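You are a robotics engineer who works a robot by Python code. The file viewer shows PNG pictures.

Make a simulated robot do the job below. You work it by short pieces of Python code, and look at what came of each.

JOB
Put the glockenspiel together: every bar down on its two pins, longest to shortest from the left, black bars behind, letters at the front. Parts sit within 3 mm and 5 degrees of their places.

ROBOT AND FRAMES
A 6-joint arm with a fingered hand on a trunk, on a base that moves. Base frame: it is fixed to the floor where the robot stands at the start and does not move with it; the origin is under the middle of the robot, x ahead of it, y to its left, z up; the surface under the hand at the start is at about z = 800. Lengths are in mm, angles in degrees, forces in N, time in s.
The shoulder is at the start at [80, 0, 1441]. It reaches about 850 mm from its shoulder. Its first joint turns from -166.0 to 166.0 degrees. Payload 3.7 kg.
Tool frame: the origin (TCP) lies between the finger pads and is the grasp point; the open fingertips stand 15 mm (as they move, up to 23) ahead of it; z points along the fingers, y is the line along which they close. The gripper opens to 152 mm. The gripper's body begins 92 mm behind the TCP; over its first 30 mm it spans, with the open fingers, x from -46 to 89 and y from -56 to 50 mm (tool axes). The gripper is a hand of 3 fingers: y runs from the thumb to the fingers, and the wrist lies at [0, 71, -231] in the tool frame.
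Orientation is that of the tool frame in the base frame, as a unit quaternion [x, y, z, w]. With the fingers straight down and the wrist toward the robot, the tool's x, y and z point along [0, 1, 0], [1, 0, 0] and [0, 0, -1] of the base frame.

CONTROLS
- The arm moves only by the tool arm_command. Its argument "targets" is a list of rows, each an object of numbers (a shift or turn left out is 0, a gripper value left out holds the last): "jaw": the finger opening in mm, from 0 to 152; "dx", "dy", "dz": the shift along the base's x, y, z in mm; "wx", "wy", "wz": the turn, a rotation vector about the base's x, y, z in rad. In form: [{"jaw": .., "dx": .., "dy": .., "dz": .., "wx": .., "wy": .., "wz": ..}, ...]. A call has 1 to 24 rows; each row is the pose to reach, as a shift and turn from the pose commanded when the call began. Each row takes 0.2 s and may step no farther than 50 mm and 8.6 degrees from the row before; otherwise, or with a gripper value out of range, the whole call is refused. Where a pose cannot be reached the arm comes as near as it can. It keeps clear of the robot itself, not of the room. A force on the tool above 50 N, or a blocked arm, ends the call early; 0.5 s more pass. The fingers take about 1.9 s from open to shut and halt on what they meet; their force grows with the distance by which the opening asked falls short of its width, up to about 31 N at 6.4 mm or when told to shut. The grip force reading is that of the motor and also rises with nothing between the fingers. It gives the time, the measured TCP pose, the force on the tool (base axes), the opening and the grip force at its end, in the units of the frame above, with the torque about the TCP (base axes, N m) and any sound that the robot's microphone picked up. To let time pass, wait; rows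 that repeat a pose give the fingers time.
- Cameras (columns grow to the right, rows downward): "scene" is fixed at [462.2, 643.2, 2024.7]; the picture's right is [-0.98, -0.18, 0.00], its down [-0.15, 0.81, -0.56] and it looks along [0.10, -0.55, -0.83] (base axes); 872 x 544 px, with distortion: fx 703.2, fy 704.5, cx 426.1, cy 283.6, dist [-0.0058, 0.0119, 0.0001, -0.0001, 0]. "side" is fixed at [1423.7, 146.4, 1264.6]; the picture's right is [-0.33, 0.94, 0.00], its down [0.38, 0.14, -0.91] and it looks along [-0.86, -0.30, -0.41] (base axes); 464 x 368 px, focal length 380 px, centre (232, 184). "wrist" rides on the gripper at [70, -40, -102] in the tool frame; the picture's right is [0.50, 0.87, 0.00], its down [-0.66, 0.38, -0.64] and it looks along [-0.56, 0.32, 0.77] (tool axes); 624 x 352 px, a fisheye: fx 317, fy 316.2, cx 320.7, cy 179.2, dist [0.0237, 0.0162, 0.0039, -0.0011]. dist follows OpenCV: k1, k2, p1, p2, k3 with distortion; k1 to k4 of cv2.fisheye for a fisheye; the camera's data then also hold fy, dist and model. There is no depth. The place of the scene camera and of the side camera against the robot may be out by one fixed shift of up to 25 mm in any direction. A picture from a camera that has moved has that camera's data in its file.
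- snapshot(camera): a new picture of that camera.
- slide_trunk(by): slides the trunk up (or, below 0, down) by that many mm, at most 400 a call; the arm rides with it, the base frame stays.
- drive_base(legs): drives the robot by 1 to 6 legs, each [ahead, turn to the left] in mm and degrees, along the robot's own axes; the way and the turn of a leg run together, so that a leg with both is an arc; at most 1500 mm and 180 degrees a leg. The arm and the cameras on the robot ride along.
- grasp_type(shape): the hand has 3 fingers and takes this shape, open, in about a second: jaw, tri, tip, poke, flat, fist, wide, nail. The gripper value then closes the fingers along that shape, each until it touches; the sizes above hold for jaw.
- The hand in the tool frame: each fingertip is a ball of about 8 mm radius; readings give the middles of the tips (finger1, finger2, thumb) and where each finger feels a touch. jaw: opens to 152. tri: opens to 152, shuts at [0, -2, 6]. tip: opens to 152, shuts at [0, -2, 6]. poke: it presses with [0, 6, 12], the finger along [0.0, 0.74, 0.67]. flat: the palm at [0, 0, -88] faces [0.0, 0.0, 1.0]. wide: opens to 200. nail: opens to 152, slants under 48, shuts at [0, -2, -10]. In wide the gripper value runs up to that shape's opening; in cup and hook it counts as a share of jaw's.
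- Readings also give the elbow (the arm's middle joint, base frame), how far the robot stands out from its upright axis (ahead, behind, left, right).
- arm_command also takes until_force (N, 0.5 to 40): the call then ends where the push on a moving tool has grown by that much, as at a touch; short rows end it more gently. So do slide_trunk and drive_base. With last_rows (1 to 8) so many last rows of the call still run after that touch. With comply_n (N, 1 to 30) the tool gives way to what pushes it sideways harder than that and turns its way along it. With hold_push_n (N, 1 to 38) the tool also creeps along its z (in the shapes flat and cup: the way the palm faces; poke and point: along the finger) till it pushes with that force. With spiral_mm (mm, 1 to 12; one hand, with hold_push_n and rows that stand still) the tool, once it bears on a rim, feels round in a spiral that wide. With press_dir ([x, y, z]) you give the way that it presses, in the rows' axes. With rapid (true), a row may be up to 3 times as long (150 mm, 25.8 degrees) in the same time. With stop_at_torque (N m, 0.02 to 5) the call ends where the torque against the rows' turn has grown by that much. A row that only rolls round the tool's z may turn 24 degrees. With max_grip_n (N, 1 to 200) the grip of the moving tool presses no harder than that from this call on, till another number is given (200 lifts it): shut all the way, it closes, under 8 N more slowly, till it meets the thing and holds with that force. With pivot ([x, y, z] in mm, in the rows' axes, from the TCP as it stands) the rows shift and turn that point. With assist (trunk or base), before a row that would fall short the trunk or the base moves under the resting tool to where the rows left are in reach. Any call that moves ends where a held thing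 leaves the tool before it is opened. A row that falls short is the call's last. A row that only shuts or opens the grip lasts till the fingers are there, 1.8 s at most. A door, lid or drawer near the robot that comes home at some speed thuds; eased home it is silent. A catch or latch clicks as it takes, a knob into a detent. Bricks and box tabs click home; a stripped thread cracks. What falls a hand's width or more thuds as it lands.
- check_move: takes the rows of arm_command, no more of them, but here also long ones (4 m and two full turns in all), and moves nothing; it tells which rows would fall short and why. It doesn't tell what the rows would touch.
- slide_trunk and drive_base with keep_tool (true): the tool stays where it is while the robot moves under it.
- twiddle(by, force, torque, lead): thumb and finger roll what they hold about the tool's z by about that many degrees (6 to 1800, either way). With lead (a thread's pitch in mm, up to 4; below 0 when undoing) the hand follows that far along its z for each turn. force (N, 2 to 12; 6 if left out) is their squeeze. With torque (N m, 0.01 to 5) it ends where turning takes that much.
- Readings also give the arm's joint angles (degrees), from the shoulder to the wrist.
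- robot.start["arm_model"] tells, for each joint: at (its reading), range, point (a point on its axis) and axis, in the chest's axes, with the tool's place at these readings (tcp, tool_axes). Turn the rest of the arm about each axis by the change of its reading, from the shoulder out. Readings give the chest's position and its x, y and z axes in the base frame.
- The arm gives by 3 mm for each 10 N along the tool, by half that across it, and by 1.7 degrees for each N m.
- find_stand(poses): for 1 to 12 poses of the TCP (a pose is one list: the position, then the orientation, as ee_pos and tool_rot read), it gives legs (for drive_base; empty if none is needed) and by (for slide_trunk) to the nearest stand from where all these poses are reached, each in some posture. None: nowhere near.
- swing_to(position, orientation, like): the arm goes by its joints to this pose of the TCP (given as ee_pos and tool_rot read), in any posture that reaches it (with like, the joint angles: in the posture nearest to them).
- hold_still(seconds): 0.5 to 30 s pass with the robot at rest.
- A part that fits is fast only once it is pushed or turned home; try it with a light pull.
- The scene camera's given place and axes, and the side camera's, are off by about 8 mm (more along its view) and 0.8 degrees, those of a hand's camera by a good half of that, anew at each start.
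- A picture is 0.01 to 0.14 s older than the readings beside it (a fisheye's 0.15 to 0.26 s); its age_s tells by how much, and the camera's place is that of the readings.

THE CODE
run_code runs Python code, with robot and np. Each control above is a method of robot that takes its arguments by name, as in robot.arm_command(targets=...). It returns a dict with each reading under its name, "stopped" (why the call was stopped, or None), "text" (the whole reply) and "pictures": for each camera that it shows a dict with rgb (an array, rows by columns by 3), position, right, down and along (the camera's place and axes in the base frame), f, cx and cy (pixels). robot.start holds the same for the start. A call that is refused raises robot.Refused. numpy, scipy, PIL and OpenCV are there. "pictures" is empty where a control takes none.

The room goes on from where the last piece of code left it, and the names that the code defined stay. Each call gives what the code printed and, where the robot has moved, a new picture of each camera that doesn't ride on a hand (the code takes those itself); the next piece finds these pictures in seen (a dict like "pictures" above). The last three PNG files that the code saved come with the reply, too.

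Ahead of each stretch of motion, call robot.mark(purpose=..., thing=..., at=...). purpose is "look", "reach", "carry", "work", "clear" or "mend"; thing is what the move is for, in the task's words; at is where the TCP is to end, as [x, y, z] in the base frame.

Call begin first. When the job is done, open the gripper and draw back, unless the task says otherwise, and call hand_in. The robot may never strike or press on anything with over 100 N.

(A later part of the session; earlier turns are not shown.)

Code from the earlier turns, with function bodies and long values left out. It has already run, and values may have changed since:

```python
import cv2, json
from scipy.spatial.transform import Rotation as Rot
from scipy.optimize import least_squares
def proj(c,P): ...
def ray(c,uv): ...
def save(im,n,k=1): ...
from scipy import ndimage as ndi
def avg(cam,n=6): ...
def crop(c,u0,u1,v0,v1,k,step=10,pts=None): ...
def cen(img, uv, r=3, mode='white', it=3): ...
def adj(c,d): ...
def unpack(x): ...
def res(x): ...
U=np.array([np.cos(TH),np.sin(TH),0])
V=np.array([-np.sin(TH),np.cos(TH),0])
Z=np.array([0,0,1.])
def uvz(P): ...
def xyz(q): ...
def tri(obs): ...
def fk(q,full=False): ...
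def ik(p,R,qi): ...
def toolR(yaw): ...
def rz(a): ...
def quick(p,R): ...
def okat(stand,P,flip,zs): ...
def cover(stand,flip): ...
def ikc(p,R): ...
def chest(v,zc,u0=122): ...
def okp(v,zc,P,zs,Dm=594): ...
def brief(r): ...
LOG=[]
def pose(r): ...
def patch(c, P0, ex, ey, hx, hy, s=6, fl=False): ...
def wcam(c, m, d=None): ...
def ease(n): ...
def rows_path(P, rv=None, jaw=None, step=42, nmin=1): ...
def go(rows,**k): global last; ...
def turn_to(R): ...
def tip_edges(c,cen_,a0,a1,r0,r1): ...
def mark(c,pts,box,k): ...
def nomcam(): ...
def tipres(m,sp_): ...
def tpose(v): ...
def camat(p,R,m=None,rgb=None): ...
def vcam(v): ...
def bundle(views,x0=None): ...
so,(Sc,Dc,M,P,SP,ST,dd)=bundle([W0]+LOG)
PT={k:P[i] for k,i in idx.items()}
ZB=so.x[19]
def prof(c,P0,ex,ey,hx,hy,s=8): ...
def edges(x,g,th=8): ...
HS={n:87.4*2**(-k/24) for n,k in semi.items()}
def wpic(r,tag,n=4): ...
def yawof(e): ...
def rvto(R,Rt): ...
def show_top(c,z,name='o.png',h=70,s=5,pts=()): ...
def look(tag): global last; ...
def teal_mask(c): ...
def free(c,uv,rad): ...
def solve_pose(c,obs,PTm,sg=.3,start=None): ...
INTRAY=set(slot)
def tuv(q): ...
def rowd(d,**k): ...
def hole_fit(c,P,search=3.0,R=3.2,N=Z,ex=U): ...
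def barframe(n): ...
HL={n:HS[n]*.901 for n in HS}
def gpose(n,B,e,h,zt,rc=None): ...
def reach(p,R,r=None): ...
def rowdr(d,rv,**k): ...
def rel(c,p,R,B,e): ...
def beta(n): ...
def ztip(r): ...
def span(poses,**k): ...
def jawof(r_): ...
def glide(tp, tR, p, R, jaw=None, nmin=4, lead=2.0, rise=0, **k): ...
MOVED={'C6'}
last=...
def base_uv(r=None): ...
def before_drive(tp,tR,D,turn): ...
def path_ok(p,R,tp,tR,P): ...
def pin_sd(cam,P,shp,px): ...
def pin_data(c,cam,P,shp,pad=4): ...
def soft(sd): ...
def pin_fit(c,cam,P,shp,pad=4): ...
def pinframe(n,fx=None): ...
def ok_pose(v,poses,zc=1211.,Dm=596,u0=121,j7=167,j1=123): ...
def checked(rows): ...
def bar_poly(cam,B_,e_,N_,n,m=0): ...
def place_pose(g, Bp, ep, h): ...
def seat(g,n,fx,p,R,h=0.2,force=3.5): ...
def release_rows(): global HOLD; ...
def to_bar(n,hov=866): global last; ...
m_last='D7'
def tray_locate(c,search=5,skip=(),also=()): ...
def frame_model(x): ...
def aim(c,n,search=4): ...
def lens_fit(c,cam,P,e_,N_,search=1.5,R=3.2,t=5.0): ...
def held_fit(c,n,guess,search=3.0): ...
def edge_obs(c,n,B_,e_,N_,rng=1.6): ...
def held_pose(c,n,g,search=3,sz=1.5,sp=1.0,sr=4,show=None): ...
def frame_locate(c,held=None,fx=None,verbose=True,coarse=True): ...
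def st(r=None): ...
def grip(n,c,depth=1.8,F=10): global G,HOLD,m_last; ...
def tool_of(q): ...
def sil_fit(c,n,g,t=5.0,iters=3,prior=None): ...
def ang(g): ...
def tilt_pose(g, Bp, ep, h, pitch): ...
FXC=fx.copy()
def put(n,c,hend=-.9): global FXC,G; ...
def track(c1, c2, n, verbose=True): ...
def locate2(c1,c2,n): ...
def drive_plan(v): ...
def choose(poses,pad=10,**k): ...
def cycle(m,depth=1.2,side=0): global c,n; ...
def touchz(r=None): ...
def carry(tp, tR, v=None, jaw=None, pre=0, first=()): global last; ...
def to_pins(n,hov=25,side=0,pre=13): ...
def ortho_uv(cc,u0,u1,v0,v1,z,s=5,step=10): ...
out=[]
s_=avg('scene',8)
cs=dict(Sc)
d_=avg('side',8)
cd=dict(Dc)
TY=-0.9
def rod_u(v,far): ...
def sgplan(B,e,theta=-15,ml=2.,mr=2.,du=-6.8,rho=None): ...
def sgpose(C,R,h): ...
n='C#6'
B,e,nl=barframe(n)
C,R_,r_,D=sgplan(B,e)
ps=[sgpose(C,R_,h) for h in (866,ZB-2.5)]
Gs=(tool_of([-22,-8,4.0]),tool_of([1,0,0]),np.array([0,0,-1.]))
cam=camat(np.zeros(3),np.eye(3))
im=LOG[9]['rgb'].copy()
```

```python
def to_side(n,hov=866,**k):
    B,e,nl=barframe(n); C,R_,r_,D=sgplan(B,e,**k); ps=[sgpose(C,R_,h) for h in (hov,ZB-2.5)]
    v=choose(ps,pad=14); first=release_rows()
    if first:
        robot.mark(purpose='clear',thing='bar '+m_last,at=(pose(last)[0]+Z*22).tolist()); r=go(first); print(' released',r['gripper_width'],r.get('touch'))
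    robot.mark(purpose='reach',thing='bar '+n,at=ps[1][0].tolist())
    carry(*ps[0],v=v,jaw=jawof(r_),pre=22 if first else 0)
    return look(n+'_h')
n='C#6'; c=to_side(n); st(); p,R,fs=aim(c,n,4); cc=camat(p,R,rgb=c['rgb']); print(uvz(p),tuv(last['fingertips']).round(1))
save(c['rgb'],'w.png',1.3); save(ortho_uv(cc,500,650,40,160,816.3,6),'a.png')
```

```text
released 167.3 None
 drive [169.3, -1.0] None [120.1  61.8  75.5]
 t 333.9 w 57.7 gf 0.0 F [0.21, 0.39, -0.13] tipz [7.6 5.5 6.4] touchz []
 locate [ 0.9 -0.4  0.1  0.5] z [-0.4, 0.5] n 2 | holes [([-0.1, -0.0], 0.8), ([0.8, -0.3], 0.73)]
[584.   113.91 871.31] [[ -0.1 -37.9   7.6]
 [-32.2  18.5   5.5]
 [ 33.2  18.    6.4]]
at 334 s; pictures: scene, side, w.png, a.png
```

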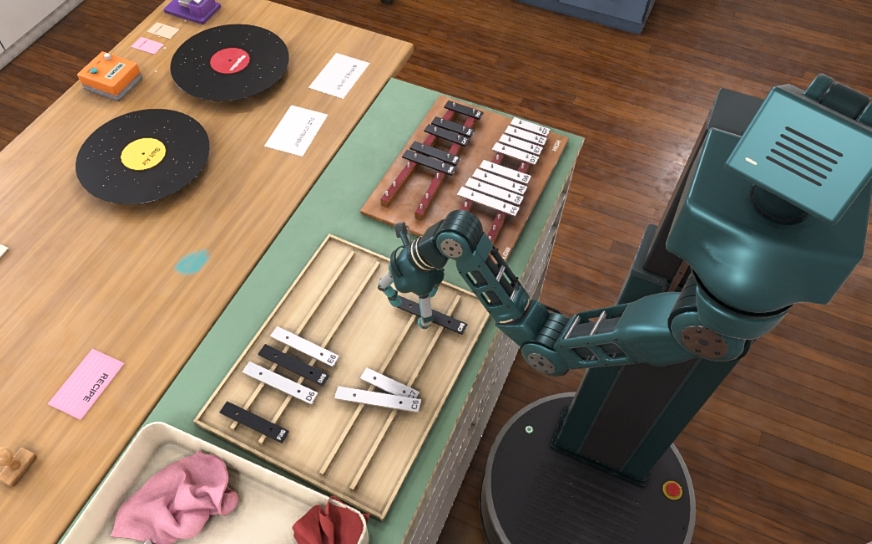

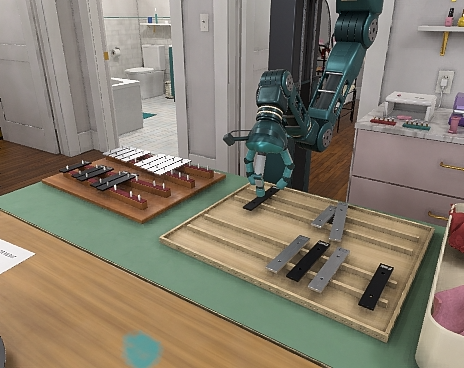

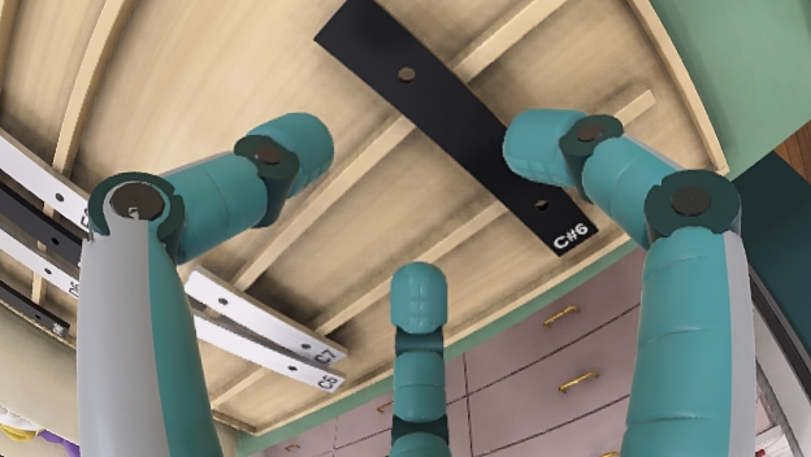

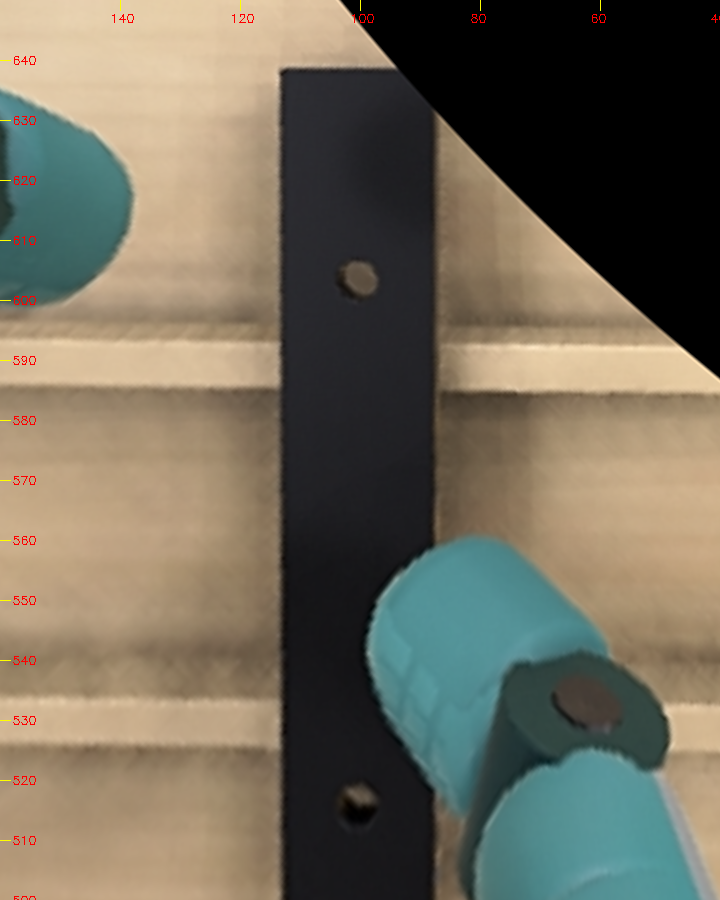

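```python
def tipsw(r=None,pR=None):
    r=r or last; p,R=pR or pose(r); return p+np.array(r['fingertips'])@R.T
def side_down(n,c,depth=1.3,**k):
    for stage in (0,1):
        p,R,fs=aim(c,n,4 if stage==0 else 2.5); print('  hs',round(np.linalg.norm(fs[0][0]-fs[1][0])-HS[n],2))
        if min(f[2] for f in fs)>.6 and abs(np.linalg.norm(fs[0][0]-fs[1][0])-HS[n])<1.5:
            for j in (0,1): PT[('h',n,j)]=fs[j][0]
        else: assert stage==1 and fs[0][2]>.6
        B,e,nl=barframe(n); C,R_,r_,D=sgplan(B,e,**k); tp,tR=sgpose(C,R_,ZB-depth)
        if stage==0:
            r=glide(tp+Z*8,tR,p,R,nmin=4,lead=3); assert not r['stopped']; c=look(n+'_h2')
    d=tp-p; rv=rvto(R,tR); print(' last bit',uvz(d)); assert np.abs(d[:2]).max()<4.5 and -12<d[2]<-3
    r=go([rowdr(d*[1,1,.3],rv),rowdr(d*[1,1,.7],rv),rowdr(d,rv)],until_force=3)
    st(); return c,(p,R),(tp,tR),r
c2,pR,tgt,r=side_down(n,c,rho=589.2)
if not r['stopped']:
    r=go([dict(jaw=18.)],max_grip_n=6); st(); print(tuv(r['fingertips']).round(1),[tuv(t).round(1).tolist() if isinstance(t,(list,tuple)) else None for t in r.get('touch',[])])
c=look(n+'_g'); st(); print(tuv(last['fingertips']).round(1),[tuv(t).round(1).tolist() if isinstance(t,(list,tuple)) else None for t in last.get('touch',[])])
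save(np.hstack([c2['rgb'],c['rgb']]),'w.png',1.3)
```

```text
locate [ 0.9 -0.4  0.1  0.5] z [-0.4, 0.5] n 2 | holes [([-0.1, -0.0], 0.8), ([0.8, -0.3], 0.73)]
  hs -0.52
 locate [ 1.3  1.8 -0.5  0.4] z [-0.4, -0.5] n 2 | holes [([0.0, -0.0], 0.84), ([-0.2, 0.1], 0.68)]
  hs -0.29
 last bit [ 0.78 -0.72 -7.29]
 t 336.7 w 57.7 gf 0.0 F [0.4, 0.9, 0.3] tipz [7.6 5.5 6.4] touchz []
 t 337.6 w 35.3 gf 4.8 F [-0.03, 0.22, -0.25] tipz [5.8 5.6 5.6] touchz [5.6, 4.8, 5.3]
[[  0.1 -26.4   5.8]
 [-19.6  10.3   5.6]
 [ 19.5  11.5   5.6]] [[-0.0, -20.6, 5.6], [-19.2, 5.2, 4.8], [20.6, 4.5, 5.3]]
 t 338.1 w 31.8 gf 6.1 F [-0.09, 0.06, 0.0] tipz [7.2 4.5 5.5] touchz [5.7, 5.2, 6.0]
[[  0.  -26.2   7.2]
 [-18.   10.2   4.5]
 [ 18.   10.6   5.5]] [[0.2, -20.9, 5.7], [-18.4, 4.1, 5.2], [18.0, 3.4, 6.0]]
at 338 s; pictures: scene, side, w.png
```

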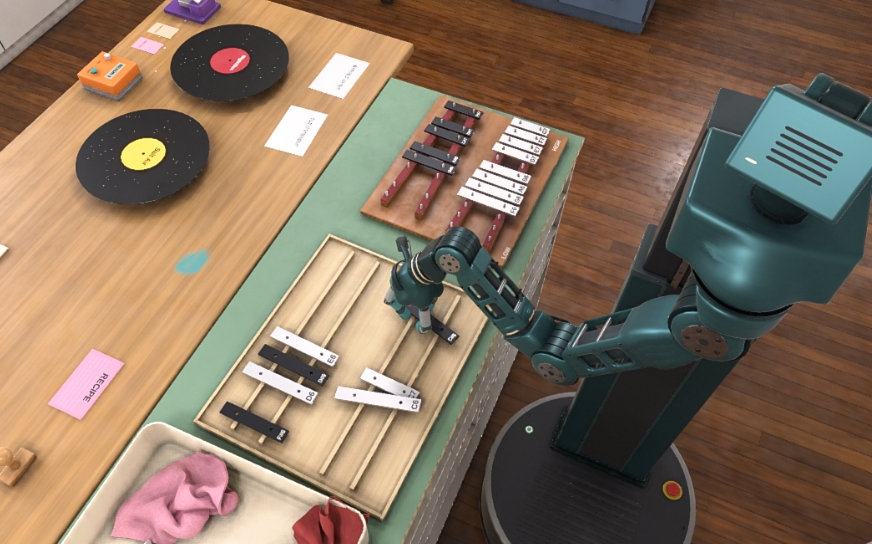

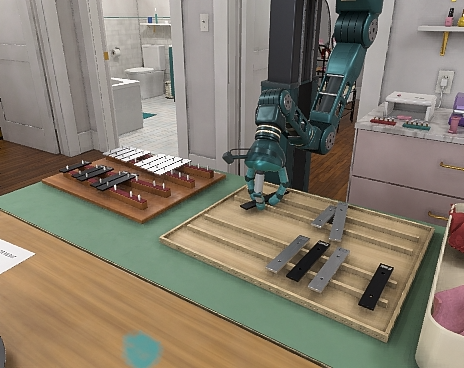

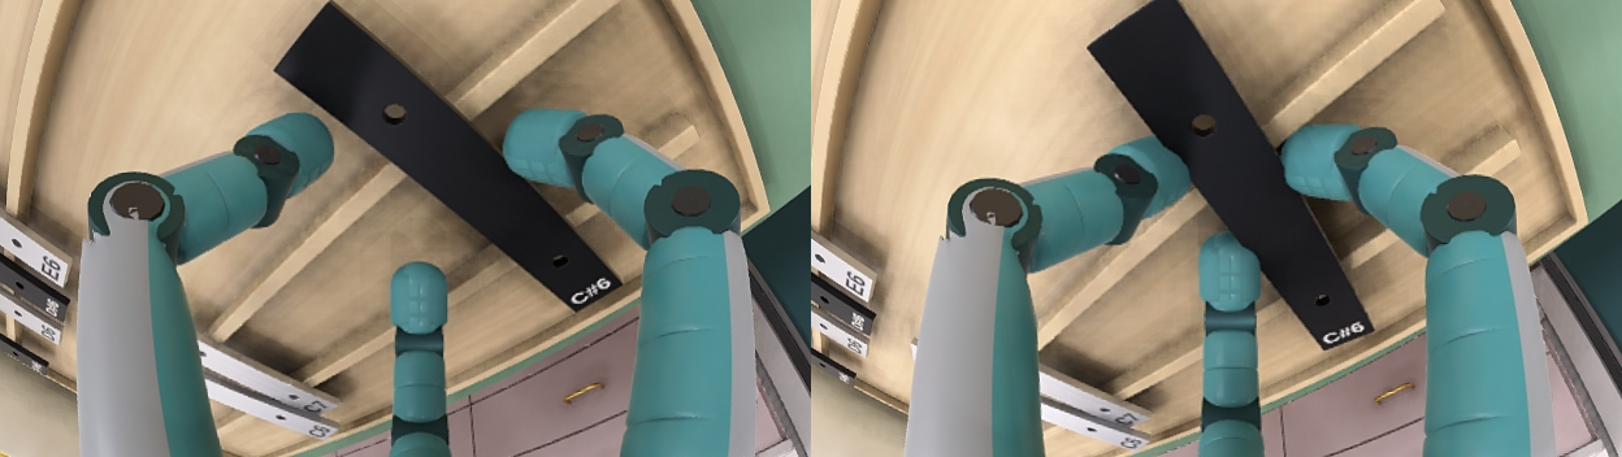

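```python
def show_held(c,n,g,name='w.png',k=1.5):
    cam=camat(np.zeros(3),np.eye(3)); im=cv2.resize(c['rgb'],None,fx=k,fy=k,interpolation=cv2.INTER_CUBIC); B_,e_,N_=g; l=np.cross(N_,e_)
    P_=[B_+e_*a*HL[n]+l*b*12.5 for a,b in [(a,1) for a in np.linspace(-1,1,15)]+[(a,-1) for a in np.linspace(1,-1,15)]]
    cv2.polylines(im,[((proj(cam,np.array(P_))+.5)*k*16).astype(np.int32)],True,(255,0,0),1,cv2.LINE_AA,4)
    for sg in(1,-1):
        a=np.linspace(0,2*np.pi,24)[:,None]; q=proj(cam,B_+e_*sg*HS[n]*.9965/2+3.2*(e_*np.cos(a)+l*np.sin(a)))
        cv2.polylines(im,[((q+.5)*k*16).astype(np.int32)],True,(0,255,0),1,cv2.LINE_AA,4)
    if name: save(im,name)
    return im
def gtxt(g): return 'B %s yaw %.1f pitch %.1f roll %.1f'%(tuv(g[0]).round(1),np.degrees(np.arctan2(*tuv(g[1])[[1,0]])),np.degrees(np.arcsin(-g[1][2])),np.degrees(np.arcsin(-np.cross(g[2],g[1])[2])))
G0=(tool_of([-22,-7.9,4.2]),tool_of([1,0,0]),np.array([0,0,-1.])); G0=(G0[0],G0[1]/np.linalg.norm(G0[1]),G0[2])
Ga,cost=sil_fit(c,n,G0,iters=4); print(gtxt(Ga),cost)
HOLD=n; m_last=n; INTRAY.discard(n); G=Ga
Bp,ep=pinframe(n); robot.mark(purpose='carry',thing='bar '+n,at=place_pose(G,Bp,ep,5)[0].tolist())
r=go([rowd(Z*4.5),rowd(Z*13)]); c=look(n+'_l'); st(); print(tuv(last['fingertips']).round(1))
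Gb,cost=sil_fit(c,n,Ga); print(gtxt(Gb),cost); show_held(c,n,Gb)
```

```text
B [-16.3  -6.7   5.3] yaw 0.5 pitch 0.2 roll -4.1 0.018423710396415563
 t 339.5 w 31.2 gf 5.1 F [-0.18, -0.31, -0.85] tipz [7.2 4.8 5.5] touchz [6.0, 4.3, 6.2]
[[  0.  -26.2   7.2]
 [-16.5  10.7   4.8]
 [ 18.   10.6   5.5]]
B [-16.3  -6.8   5.6] yaw 0.6 pitch 0.8 roll -4.4 0.011380230911485026
at 339 s; pictures: scene, side, w.png
```

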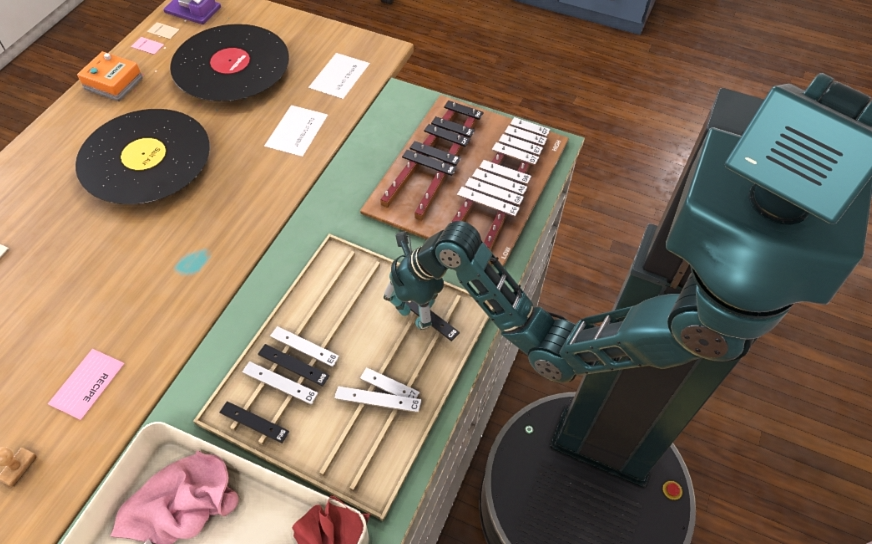

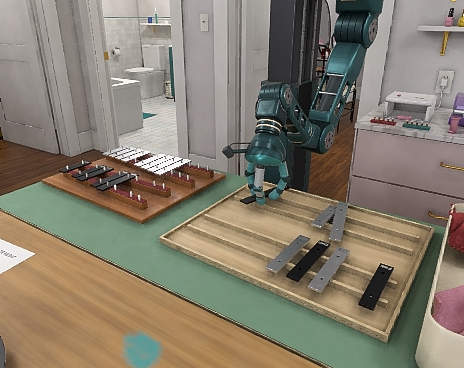

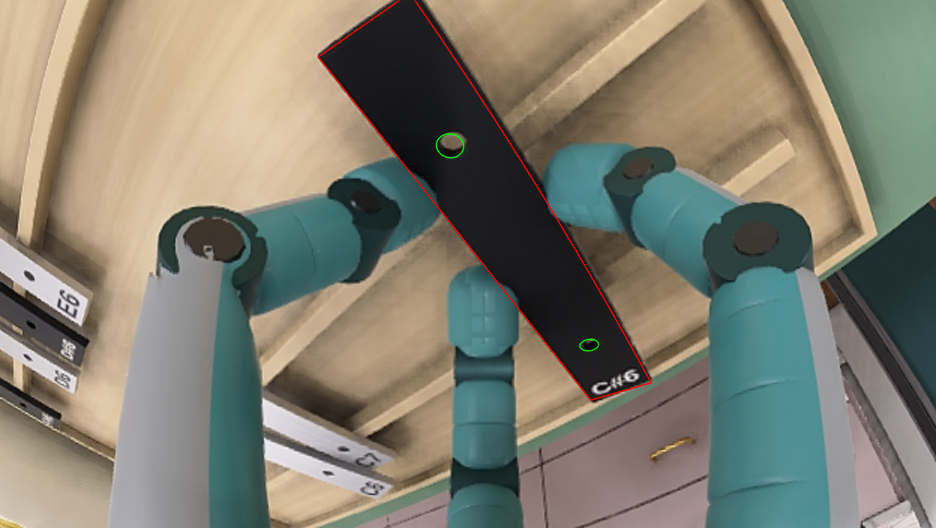

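```python
def sil_fit2(c,n,g,t=5.0,iters=3,sz=.8,sr=1.,sp=3.,verbose=True):
    cam=camat(np.zeros(3),np.eye(3)); o=cam['position']; val=c['rgb'].astype(float).max(-1); free(c,(10,10),0)
    px_all=np.stack(np.meshgrid(np.arange(624),np.arange(352)),-1).reshape(-1,2); px_all=px_all[(px_all[:,0]>90)&(px_all[:,0]<500)&(px_all[:,1]>1)]
    D=ray(cam,px_all.astype(float)); F0=np.c_[g[1],np.cross(g[2],g[1]),g[2]]; B0=g[0]
    def mk(x):
        F=F0@Rot.from_rotvec(np.radians(x[3:6])).as_matrix(); return B0+F0@x[:3],F[:,0],F[:,2]
    def sdf(g,d):
        B_,e_,N_=g; l=np.cross(N_,e_); F=np.c_[e_,l]; s=((B_-o)@N_)/(d@N_)
        A=(o+d*s[:,None]-B_)@F; Bq=(o+d*(((B_-N_*t-o)@N_)/(d@N_))[:,None]-B_)@F
        best=np.full(len(d),1e9)
        for a in np.linspace(0,1,6):
            Q=A*(1-a)+Bq*a; best=np.minimum(best,np.maximum(np.abs(Q[:,0])-HL[n],np.abs(Q[:,1])-12.5))
        for sg in(1,-1):
            h=np.array([sg*HS[n]*.9965/2,0]); best=np.maximum(best,3.2-np.maximum(np.hypot(*(A-h).T),np.hypot(*(Bq-h).T)))
        return best/(np.abs(s)/317),A      # in pixels, roughly
    x=np.zeros(7)
    for it in range(iters):
        sd,A=sdf(mk(x),D); S_=sd.reshape(350,-1); V_=val[px_all[:,1],px_all[:,0]].reshape(350,-1)
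        ok=((c['dist_'][px_all[:,1],px_all[:,0]]>4)|(np.abs(np.abs(A[:,0])-HS[n]/2)<4.5)&(np.abs(A[:,1])<4.5))
        ok&=~((A[:,0]<-HS[n]/2-6)&(A[:,0]>-HL[n]+1)&(np.abs(A[:,1])<11.7))
        bg=ndi.maximum_filter(cv2.GaussianBlur(V_,(0,0),.7),7).ravel(); fg=np.median(V_.ravel()[ok&(sd<-4)&(sd>-12)])
        k=ok&(np.abs(sd)<(6 if it==0 else 3))&(bg-fg>25)
        d=D[k]; w=np.clip((V_.ravel()[k]-fg)/(.9*(bg[k]-fg)),0,1); wt_=np.where(np.abs(np.abs(A[k,0])-HS[n]/2)<4.5,1,.6)*np.where((np.abs(np.abs(A[k,0])-HS[n]/2)<4.5)&(np.abs(A[k,1])<4.5),1.5,1)
        s=least_squares(lambda x:np.r_[(np.clip(.5+(sdf(mk(x),d)[0]+x[6])/(4 if it==0 else 2.2),0,1)-w)*wt_,x[2]/sz,x[3]/sr,x[4]/sp,x[6]/.5],x,loss='soft_l1',f_scale=.5,jac='3-point'); x=s.x
    if verbose: print(' sil',gtxt(mk(x)),'bias %.2f cost %.4f n %d'%(x[6],s.cost/len(w),len(w)))
    return mk(x)
g0=(tool_of([-16.3,-7.3,4.7]),G0[1],G0[2])
Ga=sil_fit2(LOG[-2],n,g0); Gb=sil_fit2(c,n,g0); Gc=sil_fit2(c,n,g0,sz=5,sr=10)
print([tuv(f[0]-(Gb[0]+Gb[1]*sg*HS[n]*.9965/2)).round(2).tolist()+[round(f[2],2)] for f,sg in zip(held_fit(c,n,Gb,1.5),(1,-1))])
im=show_held(c,n,Gb,None,4); save(im[:1150,800:1850],'w.png')
```

```text
sil B [-16.   -7.3   3.9] yaw 0.2 pitch 0.6 roll 0.6 bias 0.78 cost 0.0105 n 3161
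 sil B [-15.9  -7.6   4. ] yaw 0.5 pitch 1.2 roll 0.8 bias 0.78 cost 0.0052 n 3232
 sil B [-15.9  -7.7   4. ] yaw 0.5 pitch 1.2 roll 1.3 bias 0.79 cost 0.0050 n 3239
[[-0.11, -0.28, 0.01, np.float64(0.94)], [-0.02, -0.22, 0.0, np.float64(0.16)]]
at 339 s; pictures: w.png
```

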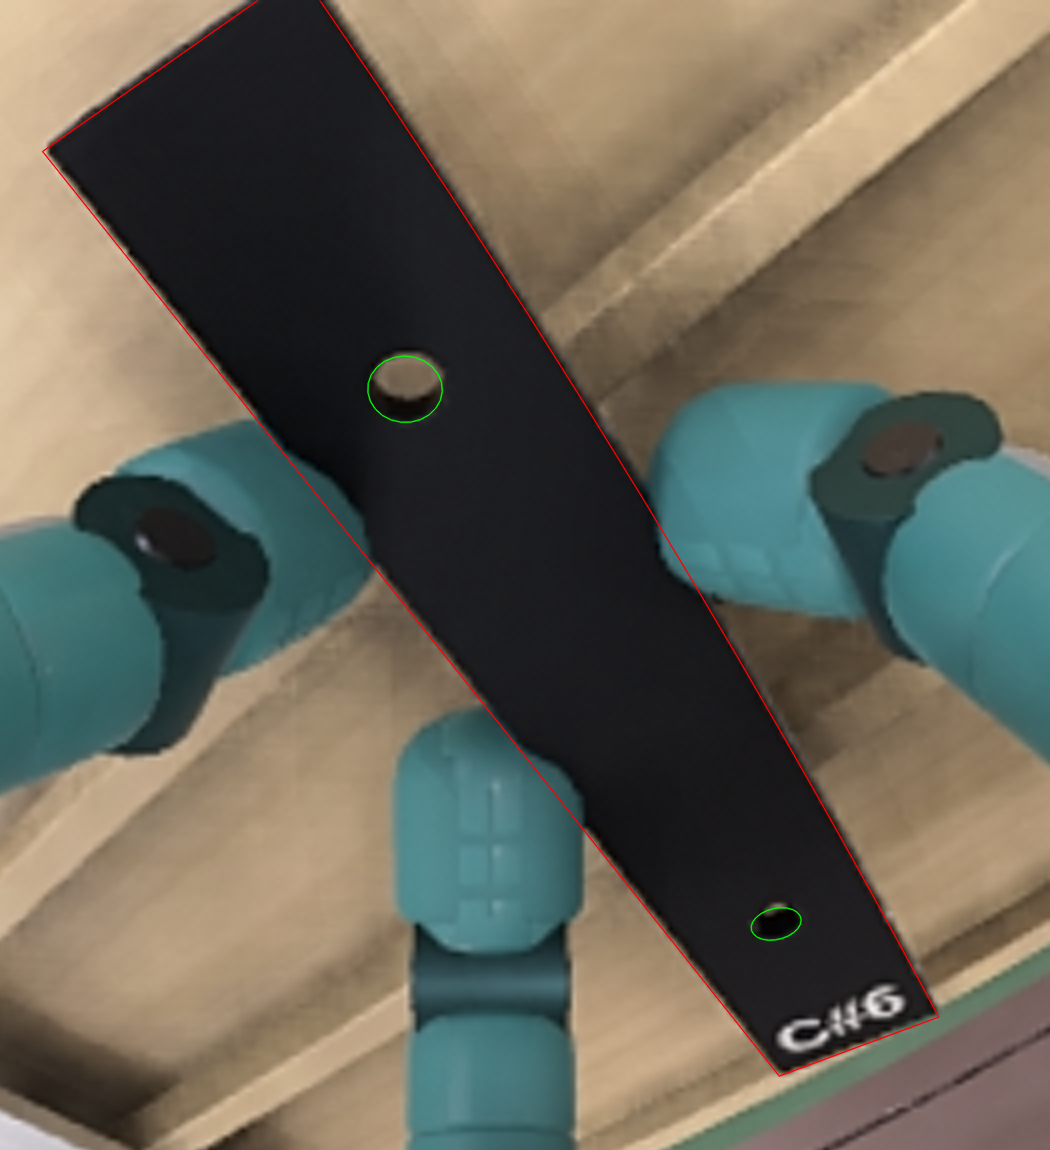

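```python
G=Gb; c=to_pins(n,pre=0); st(); print(tuv(last['fingertips']).round(1))
G=sil_fit2(c,n,G); fx=frame_locate(c,(n,G)); print(c['pres']); p,R=tpose(c); print(uvz(p+R@G[0]-pinframe(n,fx)[0]-Z*5))
im=show_held(c,n,G,None,2); cc=vcam(c)
for k_,P_ in frame_model(fx)[0].items():
    q=(proj(cc,np.array([P_,P_+Z*14]))+.5)*2; cv2.line(im,tuple(q[0].astype(int).tolist()),tuple(q[1].astype(int).tolist()),(255,255,0) if k_ in c['pins'] else (0,160,255),1)
save(im,'w.png')
```

```text
touch z [6.  4.3 6.2] [6.6 4.7 5.1]
 drive [-201.8, 1.4] None [ 125.7 -134.3   77.8]
 t 343.3 w 31.4 gf 6.2 F [-0.54, -0.04, -0.55] tipz [7.2 4.8 5.5] touchz [6.0, 4.8, 6.0]
[[  0.  -26.2   7.2]
 [-16.5  10.7   4.8]
 [ 18.   10.6   5.5]]
 sil B [-15.8  -7.7   4.1] yaw 0.5 pitch 1.2 roll 0.9 bias 0.67 cost 0.0047 n 3233
 frame [ 563.73 -110.21   -0.45  835.13] pins [1 1 1 1] med res 0.31
{(0, 0): [-0.2, -0.3], (1, 1): [0.4, 2.1], (3, 1): [0.1, -0.0], (2, 2): [-0.5, -0.3]}
[-2.66  9.58 22.4 ]
at 343 s; pictures: scene, side, w.png
```

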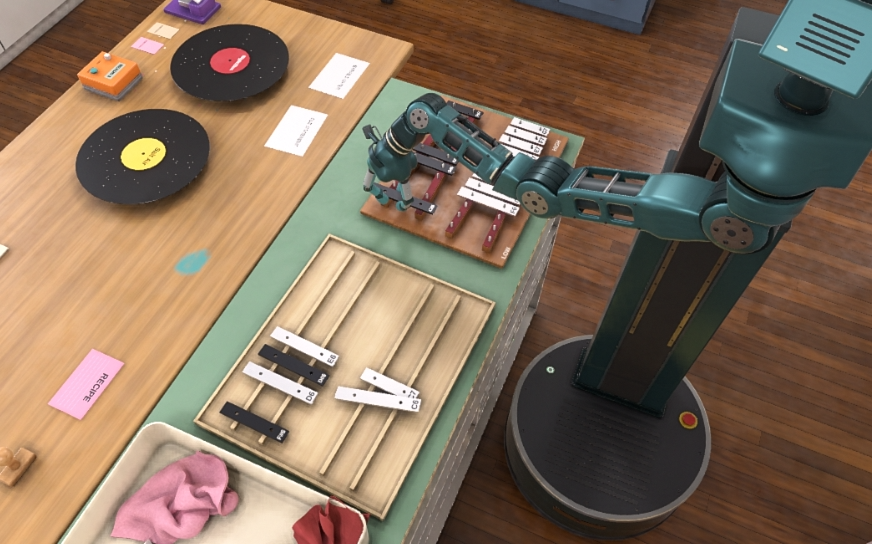

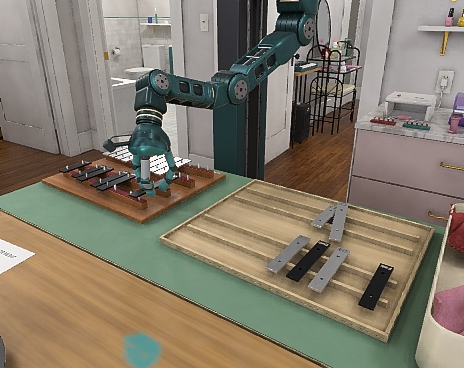

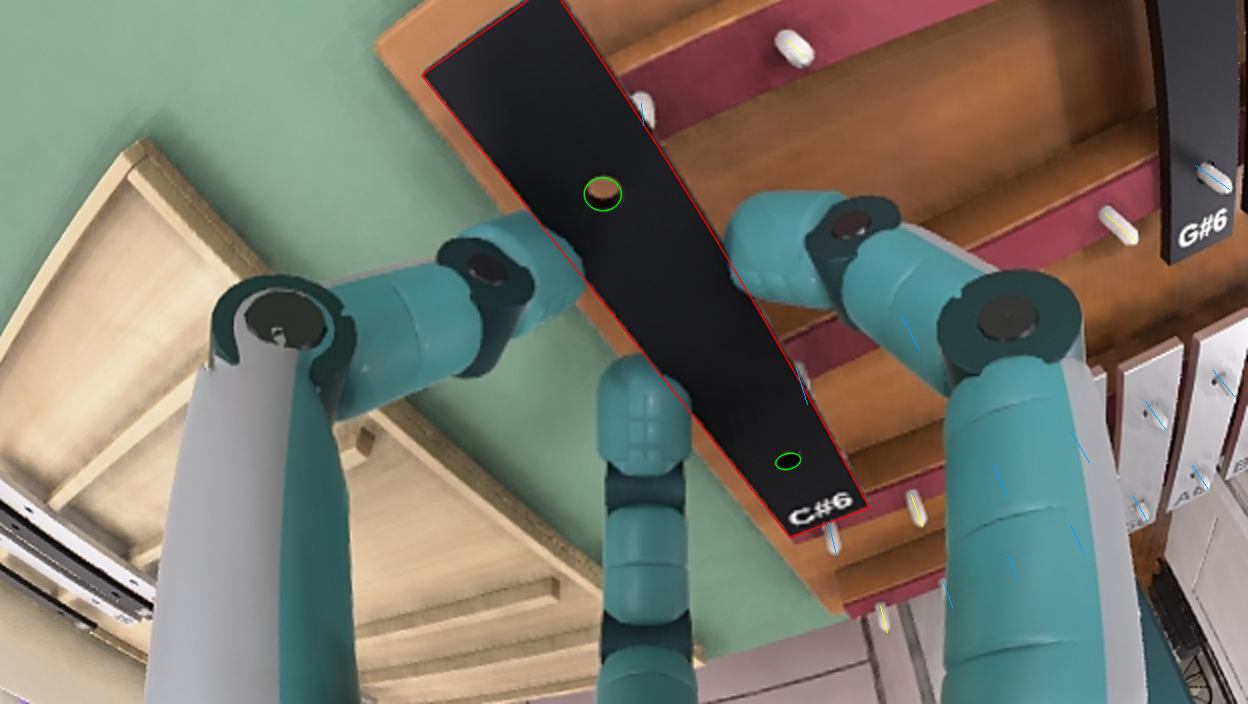

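```python
def fit_held(c,n,g):
    if '#' in n: return sil_fit2(c,n,g)
    g2=held_pose(c,n,g,2.5,1.5,1.5,2); print(' held',gtxt(g2)); return g2
def over(n,c,fx,h=17):
    global G,FXC
    FXC=fx.copy(); p,R=tpose(c)
    tp,tR=place_pose(G,*pinframe(n,fx),h); d=tp-p; t=np.linspace(0,1,20)[:,None]
    r=go(checked(rows_path(d*[1,1,0]*(1-(1-t)**3)+d*[0,0,1]*t**2,rvto(R,tR),nmin=3)))
    c2=look(n+'_f2'); G=fit_held(c2,n,G); fx=locate2(c,c2,n); p,R=tpose(c2)
    print(' off',uvz(p+R@G[0]-pinframe(n,fx)[0]-Z*5),'yaw',round(yawof(R@G[1])-yawof(pinframe(n,fx)[1]),2)); return c2,fx
def show_pins(c,n,fx,k=2):
    im=show_held(c,n,G,None,k); cc=vcam(c)
    for k_,P_ in frame_model(fx)[0].items():
        q=(proj(cc,np.array([P_,P_+Z*14]))+.5)*k; cv2.line(im,tuple(q[0].astype(int).tolist()),tuple(q[1].astype(int).tolist()),(255,255,0) if k_ in c.get('pins',{}) else (0,160,255),1)
    save(im,'w.png')
c1=c; c,fx=over(n,c1,fx); print(c.get('pres')); show_pins(c,n,fx)
```

```text
sil B [-15.7  -7.5   4.1] yaw 0.6 pitch 1.0 roll -1.2 bias 0.72 cost 0.0084 n 3137
 frame [ 564.64 -111.83   -0.42  834.  ] pins [0 2 1 1] med res 0.25
 tracked 2 med res 0.37
 pins vs track [-1.02 -0.4  -0.66] near pins 1
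 off [-1.85  1.4  15.89] yaw 0.29
{(1, 0): [0.2, 0.5], (1, 1): [0.1, 1.0], (3, 1): [0.2, -0.1], (2, 2): [-0.5, -0.3]}
at 345 s; pictures: scene, side, w.png
```

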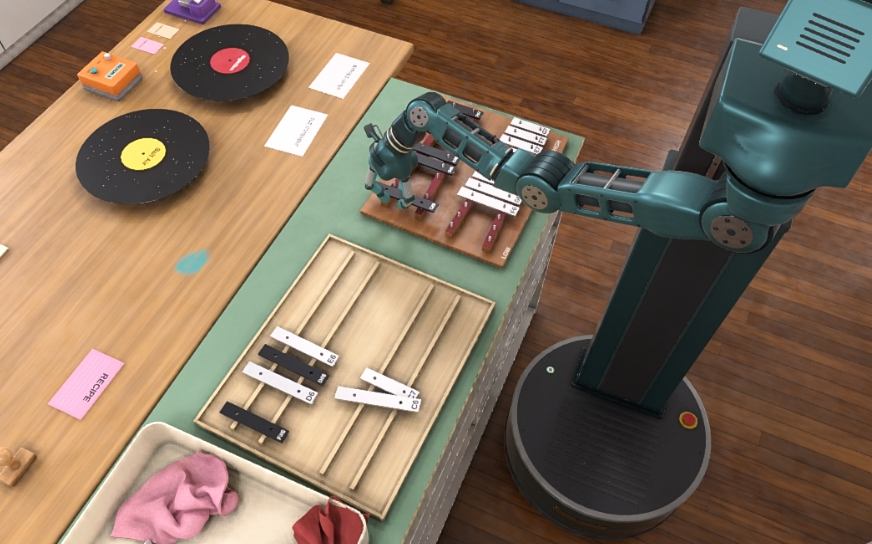

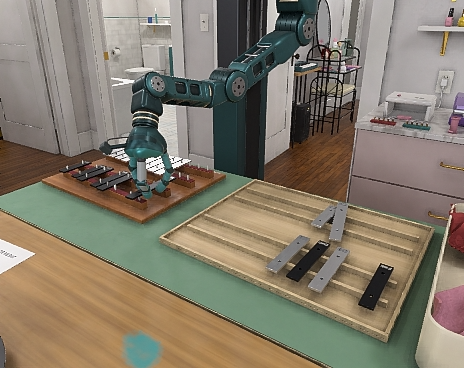

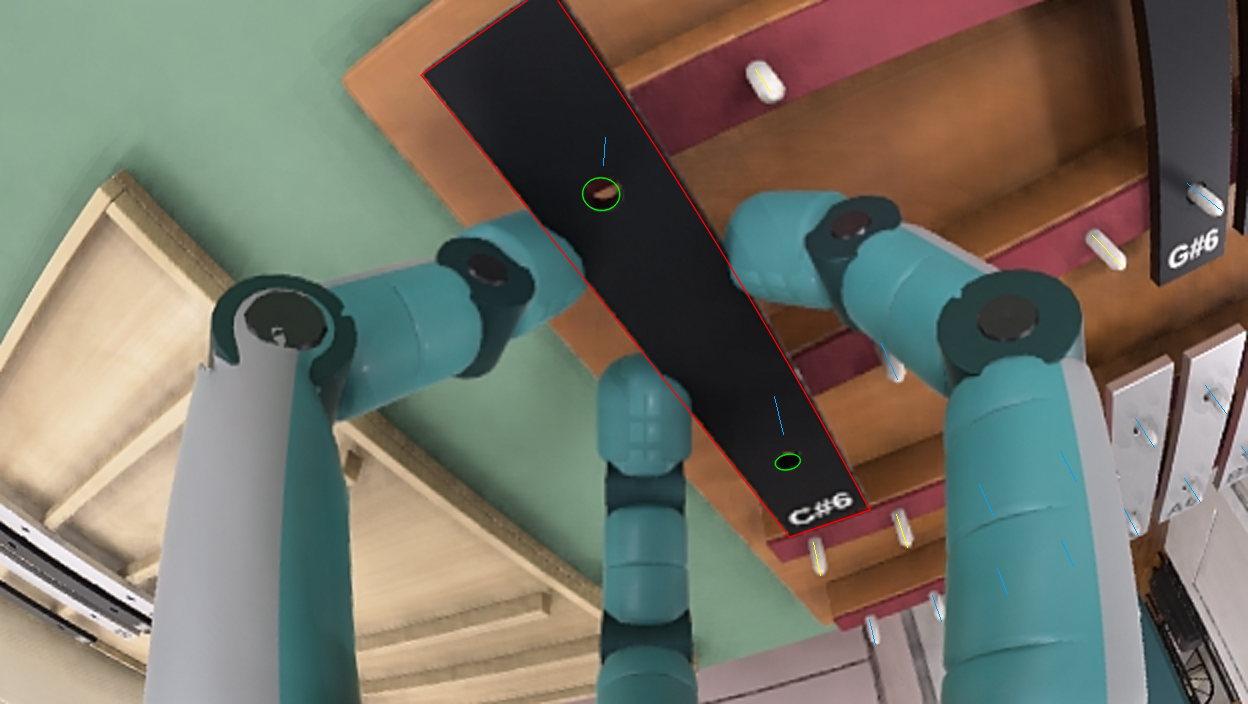

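```python
fx=frame_locate(c,(n,Gb),coarse=False); p,R=tpose(c); G=(G[0],G[1],Gb[2]-G[1]*(Gb[2]@G[1])); G=(G[0],G[1],G[2]/np.linalg.norm(G[2]))
print(uvz(p+R@G[0]-pinframe(n,fx)[0]-Z*5))
r=seat(G,n,fx,p,R,h=2.5,force=3)
c=look(n+'_s'); st(); p,R=tpose(c); G2=sil_fit2(c,n,G); print(' seated (by reading)',uvz(p+R@G2[0]-pinframe(n,fx)[0]-Z*5)); save(c['rgb'],'w.png',1.6)
```

```text
frame [ 564.64 -111.83   -0.42  834.  ] pins [0 2 1 1] med res 0.25
[-0.83  1.8  16.55]
STOPPED: stopped in row 4: the force on the tool changed by as much as was asked; the commanded pose now lies on the row's line, as far along as the tool got
 t 346.9 w 31.3 gf 5.8 F [-0.06, 0.56, 0.67] tipz [7.2 4.9 4.9] touchz [6.4, 5.2, 8.4]
 sil B [-15.9  -8.3   2.6] yaw 0.3 pitch 2.6 roll 0.7 bias 1.52 cost 0.0153 n 3192
 seated (by reading) [-0.55  0.07 10.26]
at 347 s; pictures: scene, side, w.png
```

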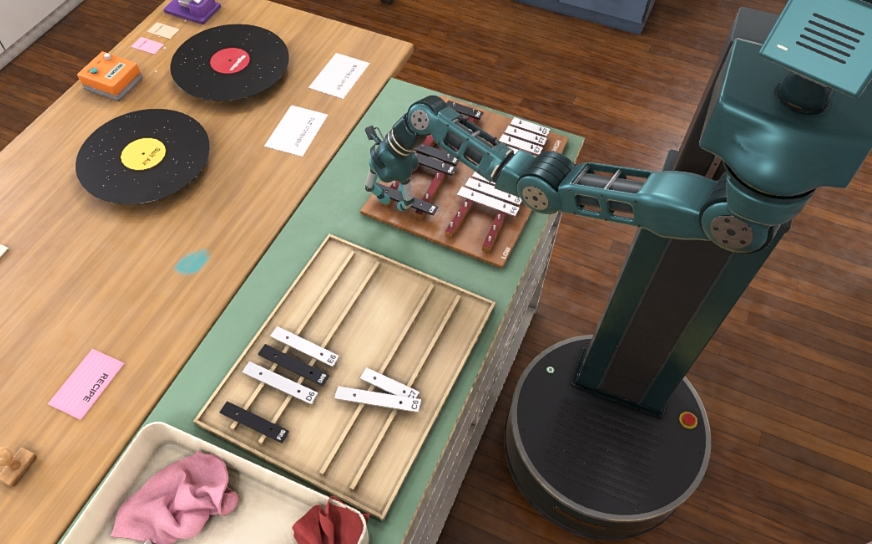

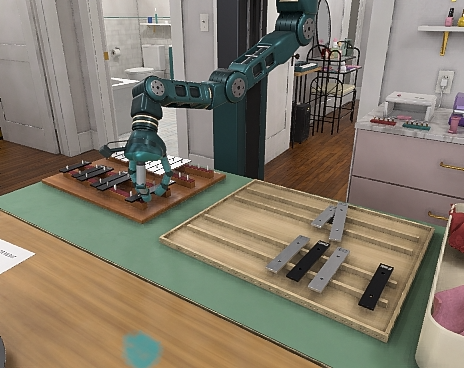

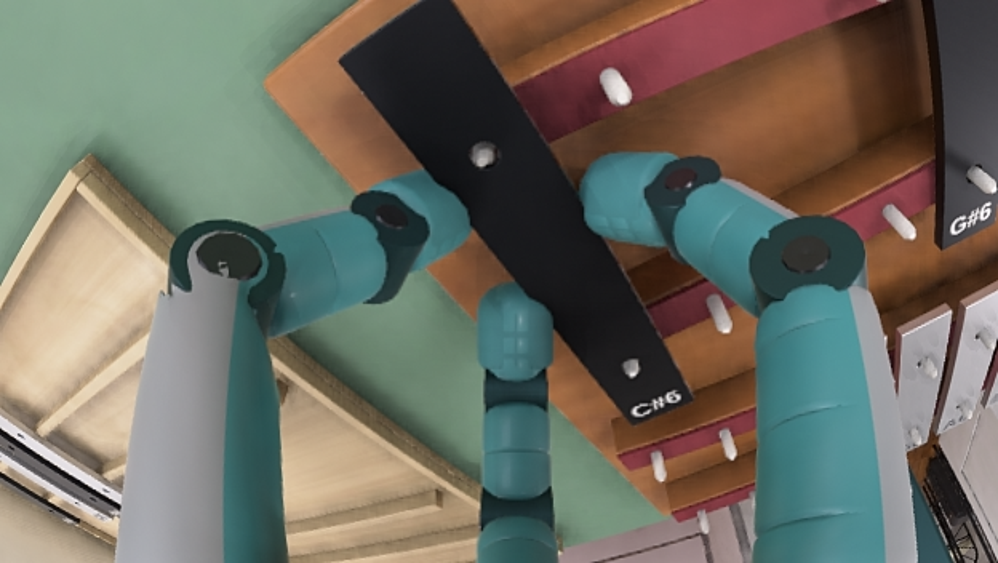

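```python
print(r['text']); print(last['touch'],[tuv(t).round(1) for t in last['touch']],tuv(last['fingertips']).round(1))
f2=frame_locate(c,(n,G),fx=fx,coarse=False); print(c['pres']); print(uvz(p+R@G[0]-pinframe(n,f2)[0]-Z*5))
print([ (l_['tag'],uvz(tpose(l_)[0]).round(1)) for l_ in LOG[-3:]])
im=show_held(c,n,G,None,5); cc=vcam(c)
for k_,P_ in frame_model(f2)[0].items():
    q=(proj(cc,np.array([P_,P_+Z*14]))+.5)*5; cv2.line(im,tuple(q[0].astype(int).tolist()),tuple(q[1].astype(int).tolist()),(0,160,255),1)
save(im[:1400,1000:2400],'w.png',.8)
```

```text
clock: 346.4
ee_pos: [687.7, -311.8, 851.4]
tool_rot: [0.786, -0.618, -0.004, 0.008]
ft_force: [-0.3, -0.6, 1.1]
wrist_torque: [0.04, -0.03, 0.03]
gripper_width: 31.4
grip_force: 6.2
shape: wide
fingertips: [[22.7, 13.1, 7.2], [-17.0, 9.8, 4.9], [-0.1, -20.5, 4.9]]
touch: [[18.0, 10.9, 5.7], [-12.4, 12.7, 5.2], [4.7, -19.2, 7.8]]
joint angles: [102.8, 59.2, 0.0, 41.6, 24.7, -70.4, 139.2]
elbow: [382.9, -216.9, 1067.9]
joints allow a turn about the tool's z of: [20.0, -20.0]
trunk travel left (down, up): [-573.0, 267.0]
robot x, y, heading: [86.0, -162.6, 77.8]
stands out: [268.0, 268.0, 304.0, 716.0]
chest position: [85.4, -160.0, 1212.3]
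chest axes: [[0.2156, 0.9765, -0.0001], [-0.9765, 0.2156, 0.0], [0.0, 0.0001, 1.0]]
stopped in row 4: the force on the tool changed by as much as was asked; the commanded pose now lies on the row's line, as far along as the tool got
[[18.1, 10.6, 6.4], [-11.9, 13.5, 5.2], [5.6, -19.5, 8.4]] [array([ -0.1, -21. ,   6.4]), array([-17.6,   3.6,   5.2]), array([19.7,  4.9,  8.4])] [[  0.  -26.2   7.2]
 [-17.    9.8   4.9]
 [ 17.7  10.3   4.9]]
 frame [ 563.39 -111.22   -0.43  835.8 ] pins [0 2 2 1] med res 0.43
{(1, 0): [0.4, 1.4], (1, 1): [0.4, 1.9], (2, 1): [-1.1, -1.4], (3, 1): [0.4, 0.1], (2, 2): [-0.3, -0.2]}
[0.85 0.28 6.95]
[('C#6_f', array([ 742.2, -110.3,  866.4])), ('C#6_f2', array([ 744.9, -119.9,  859.2])), ('C#6_s', array([ 745.4, -121. ,  851.5]))]
at 347 s; pictures: w.png
```

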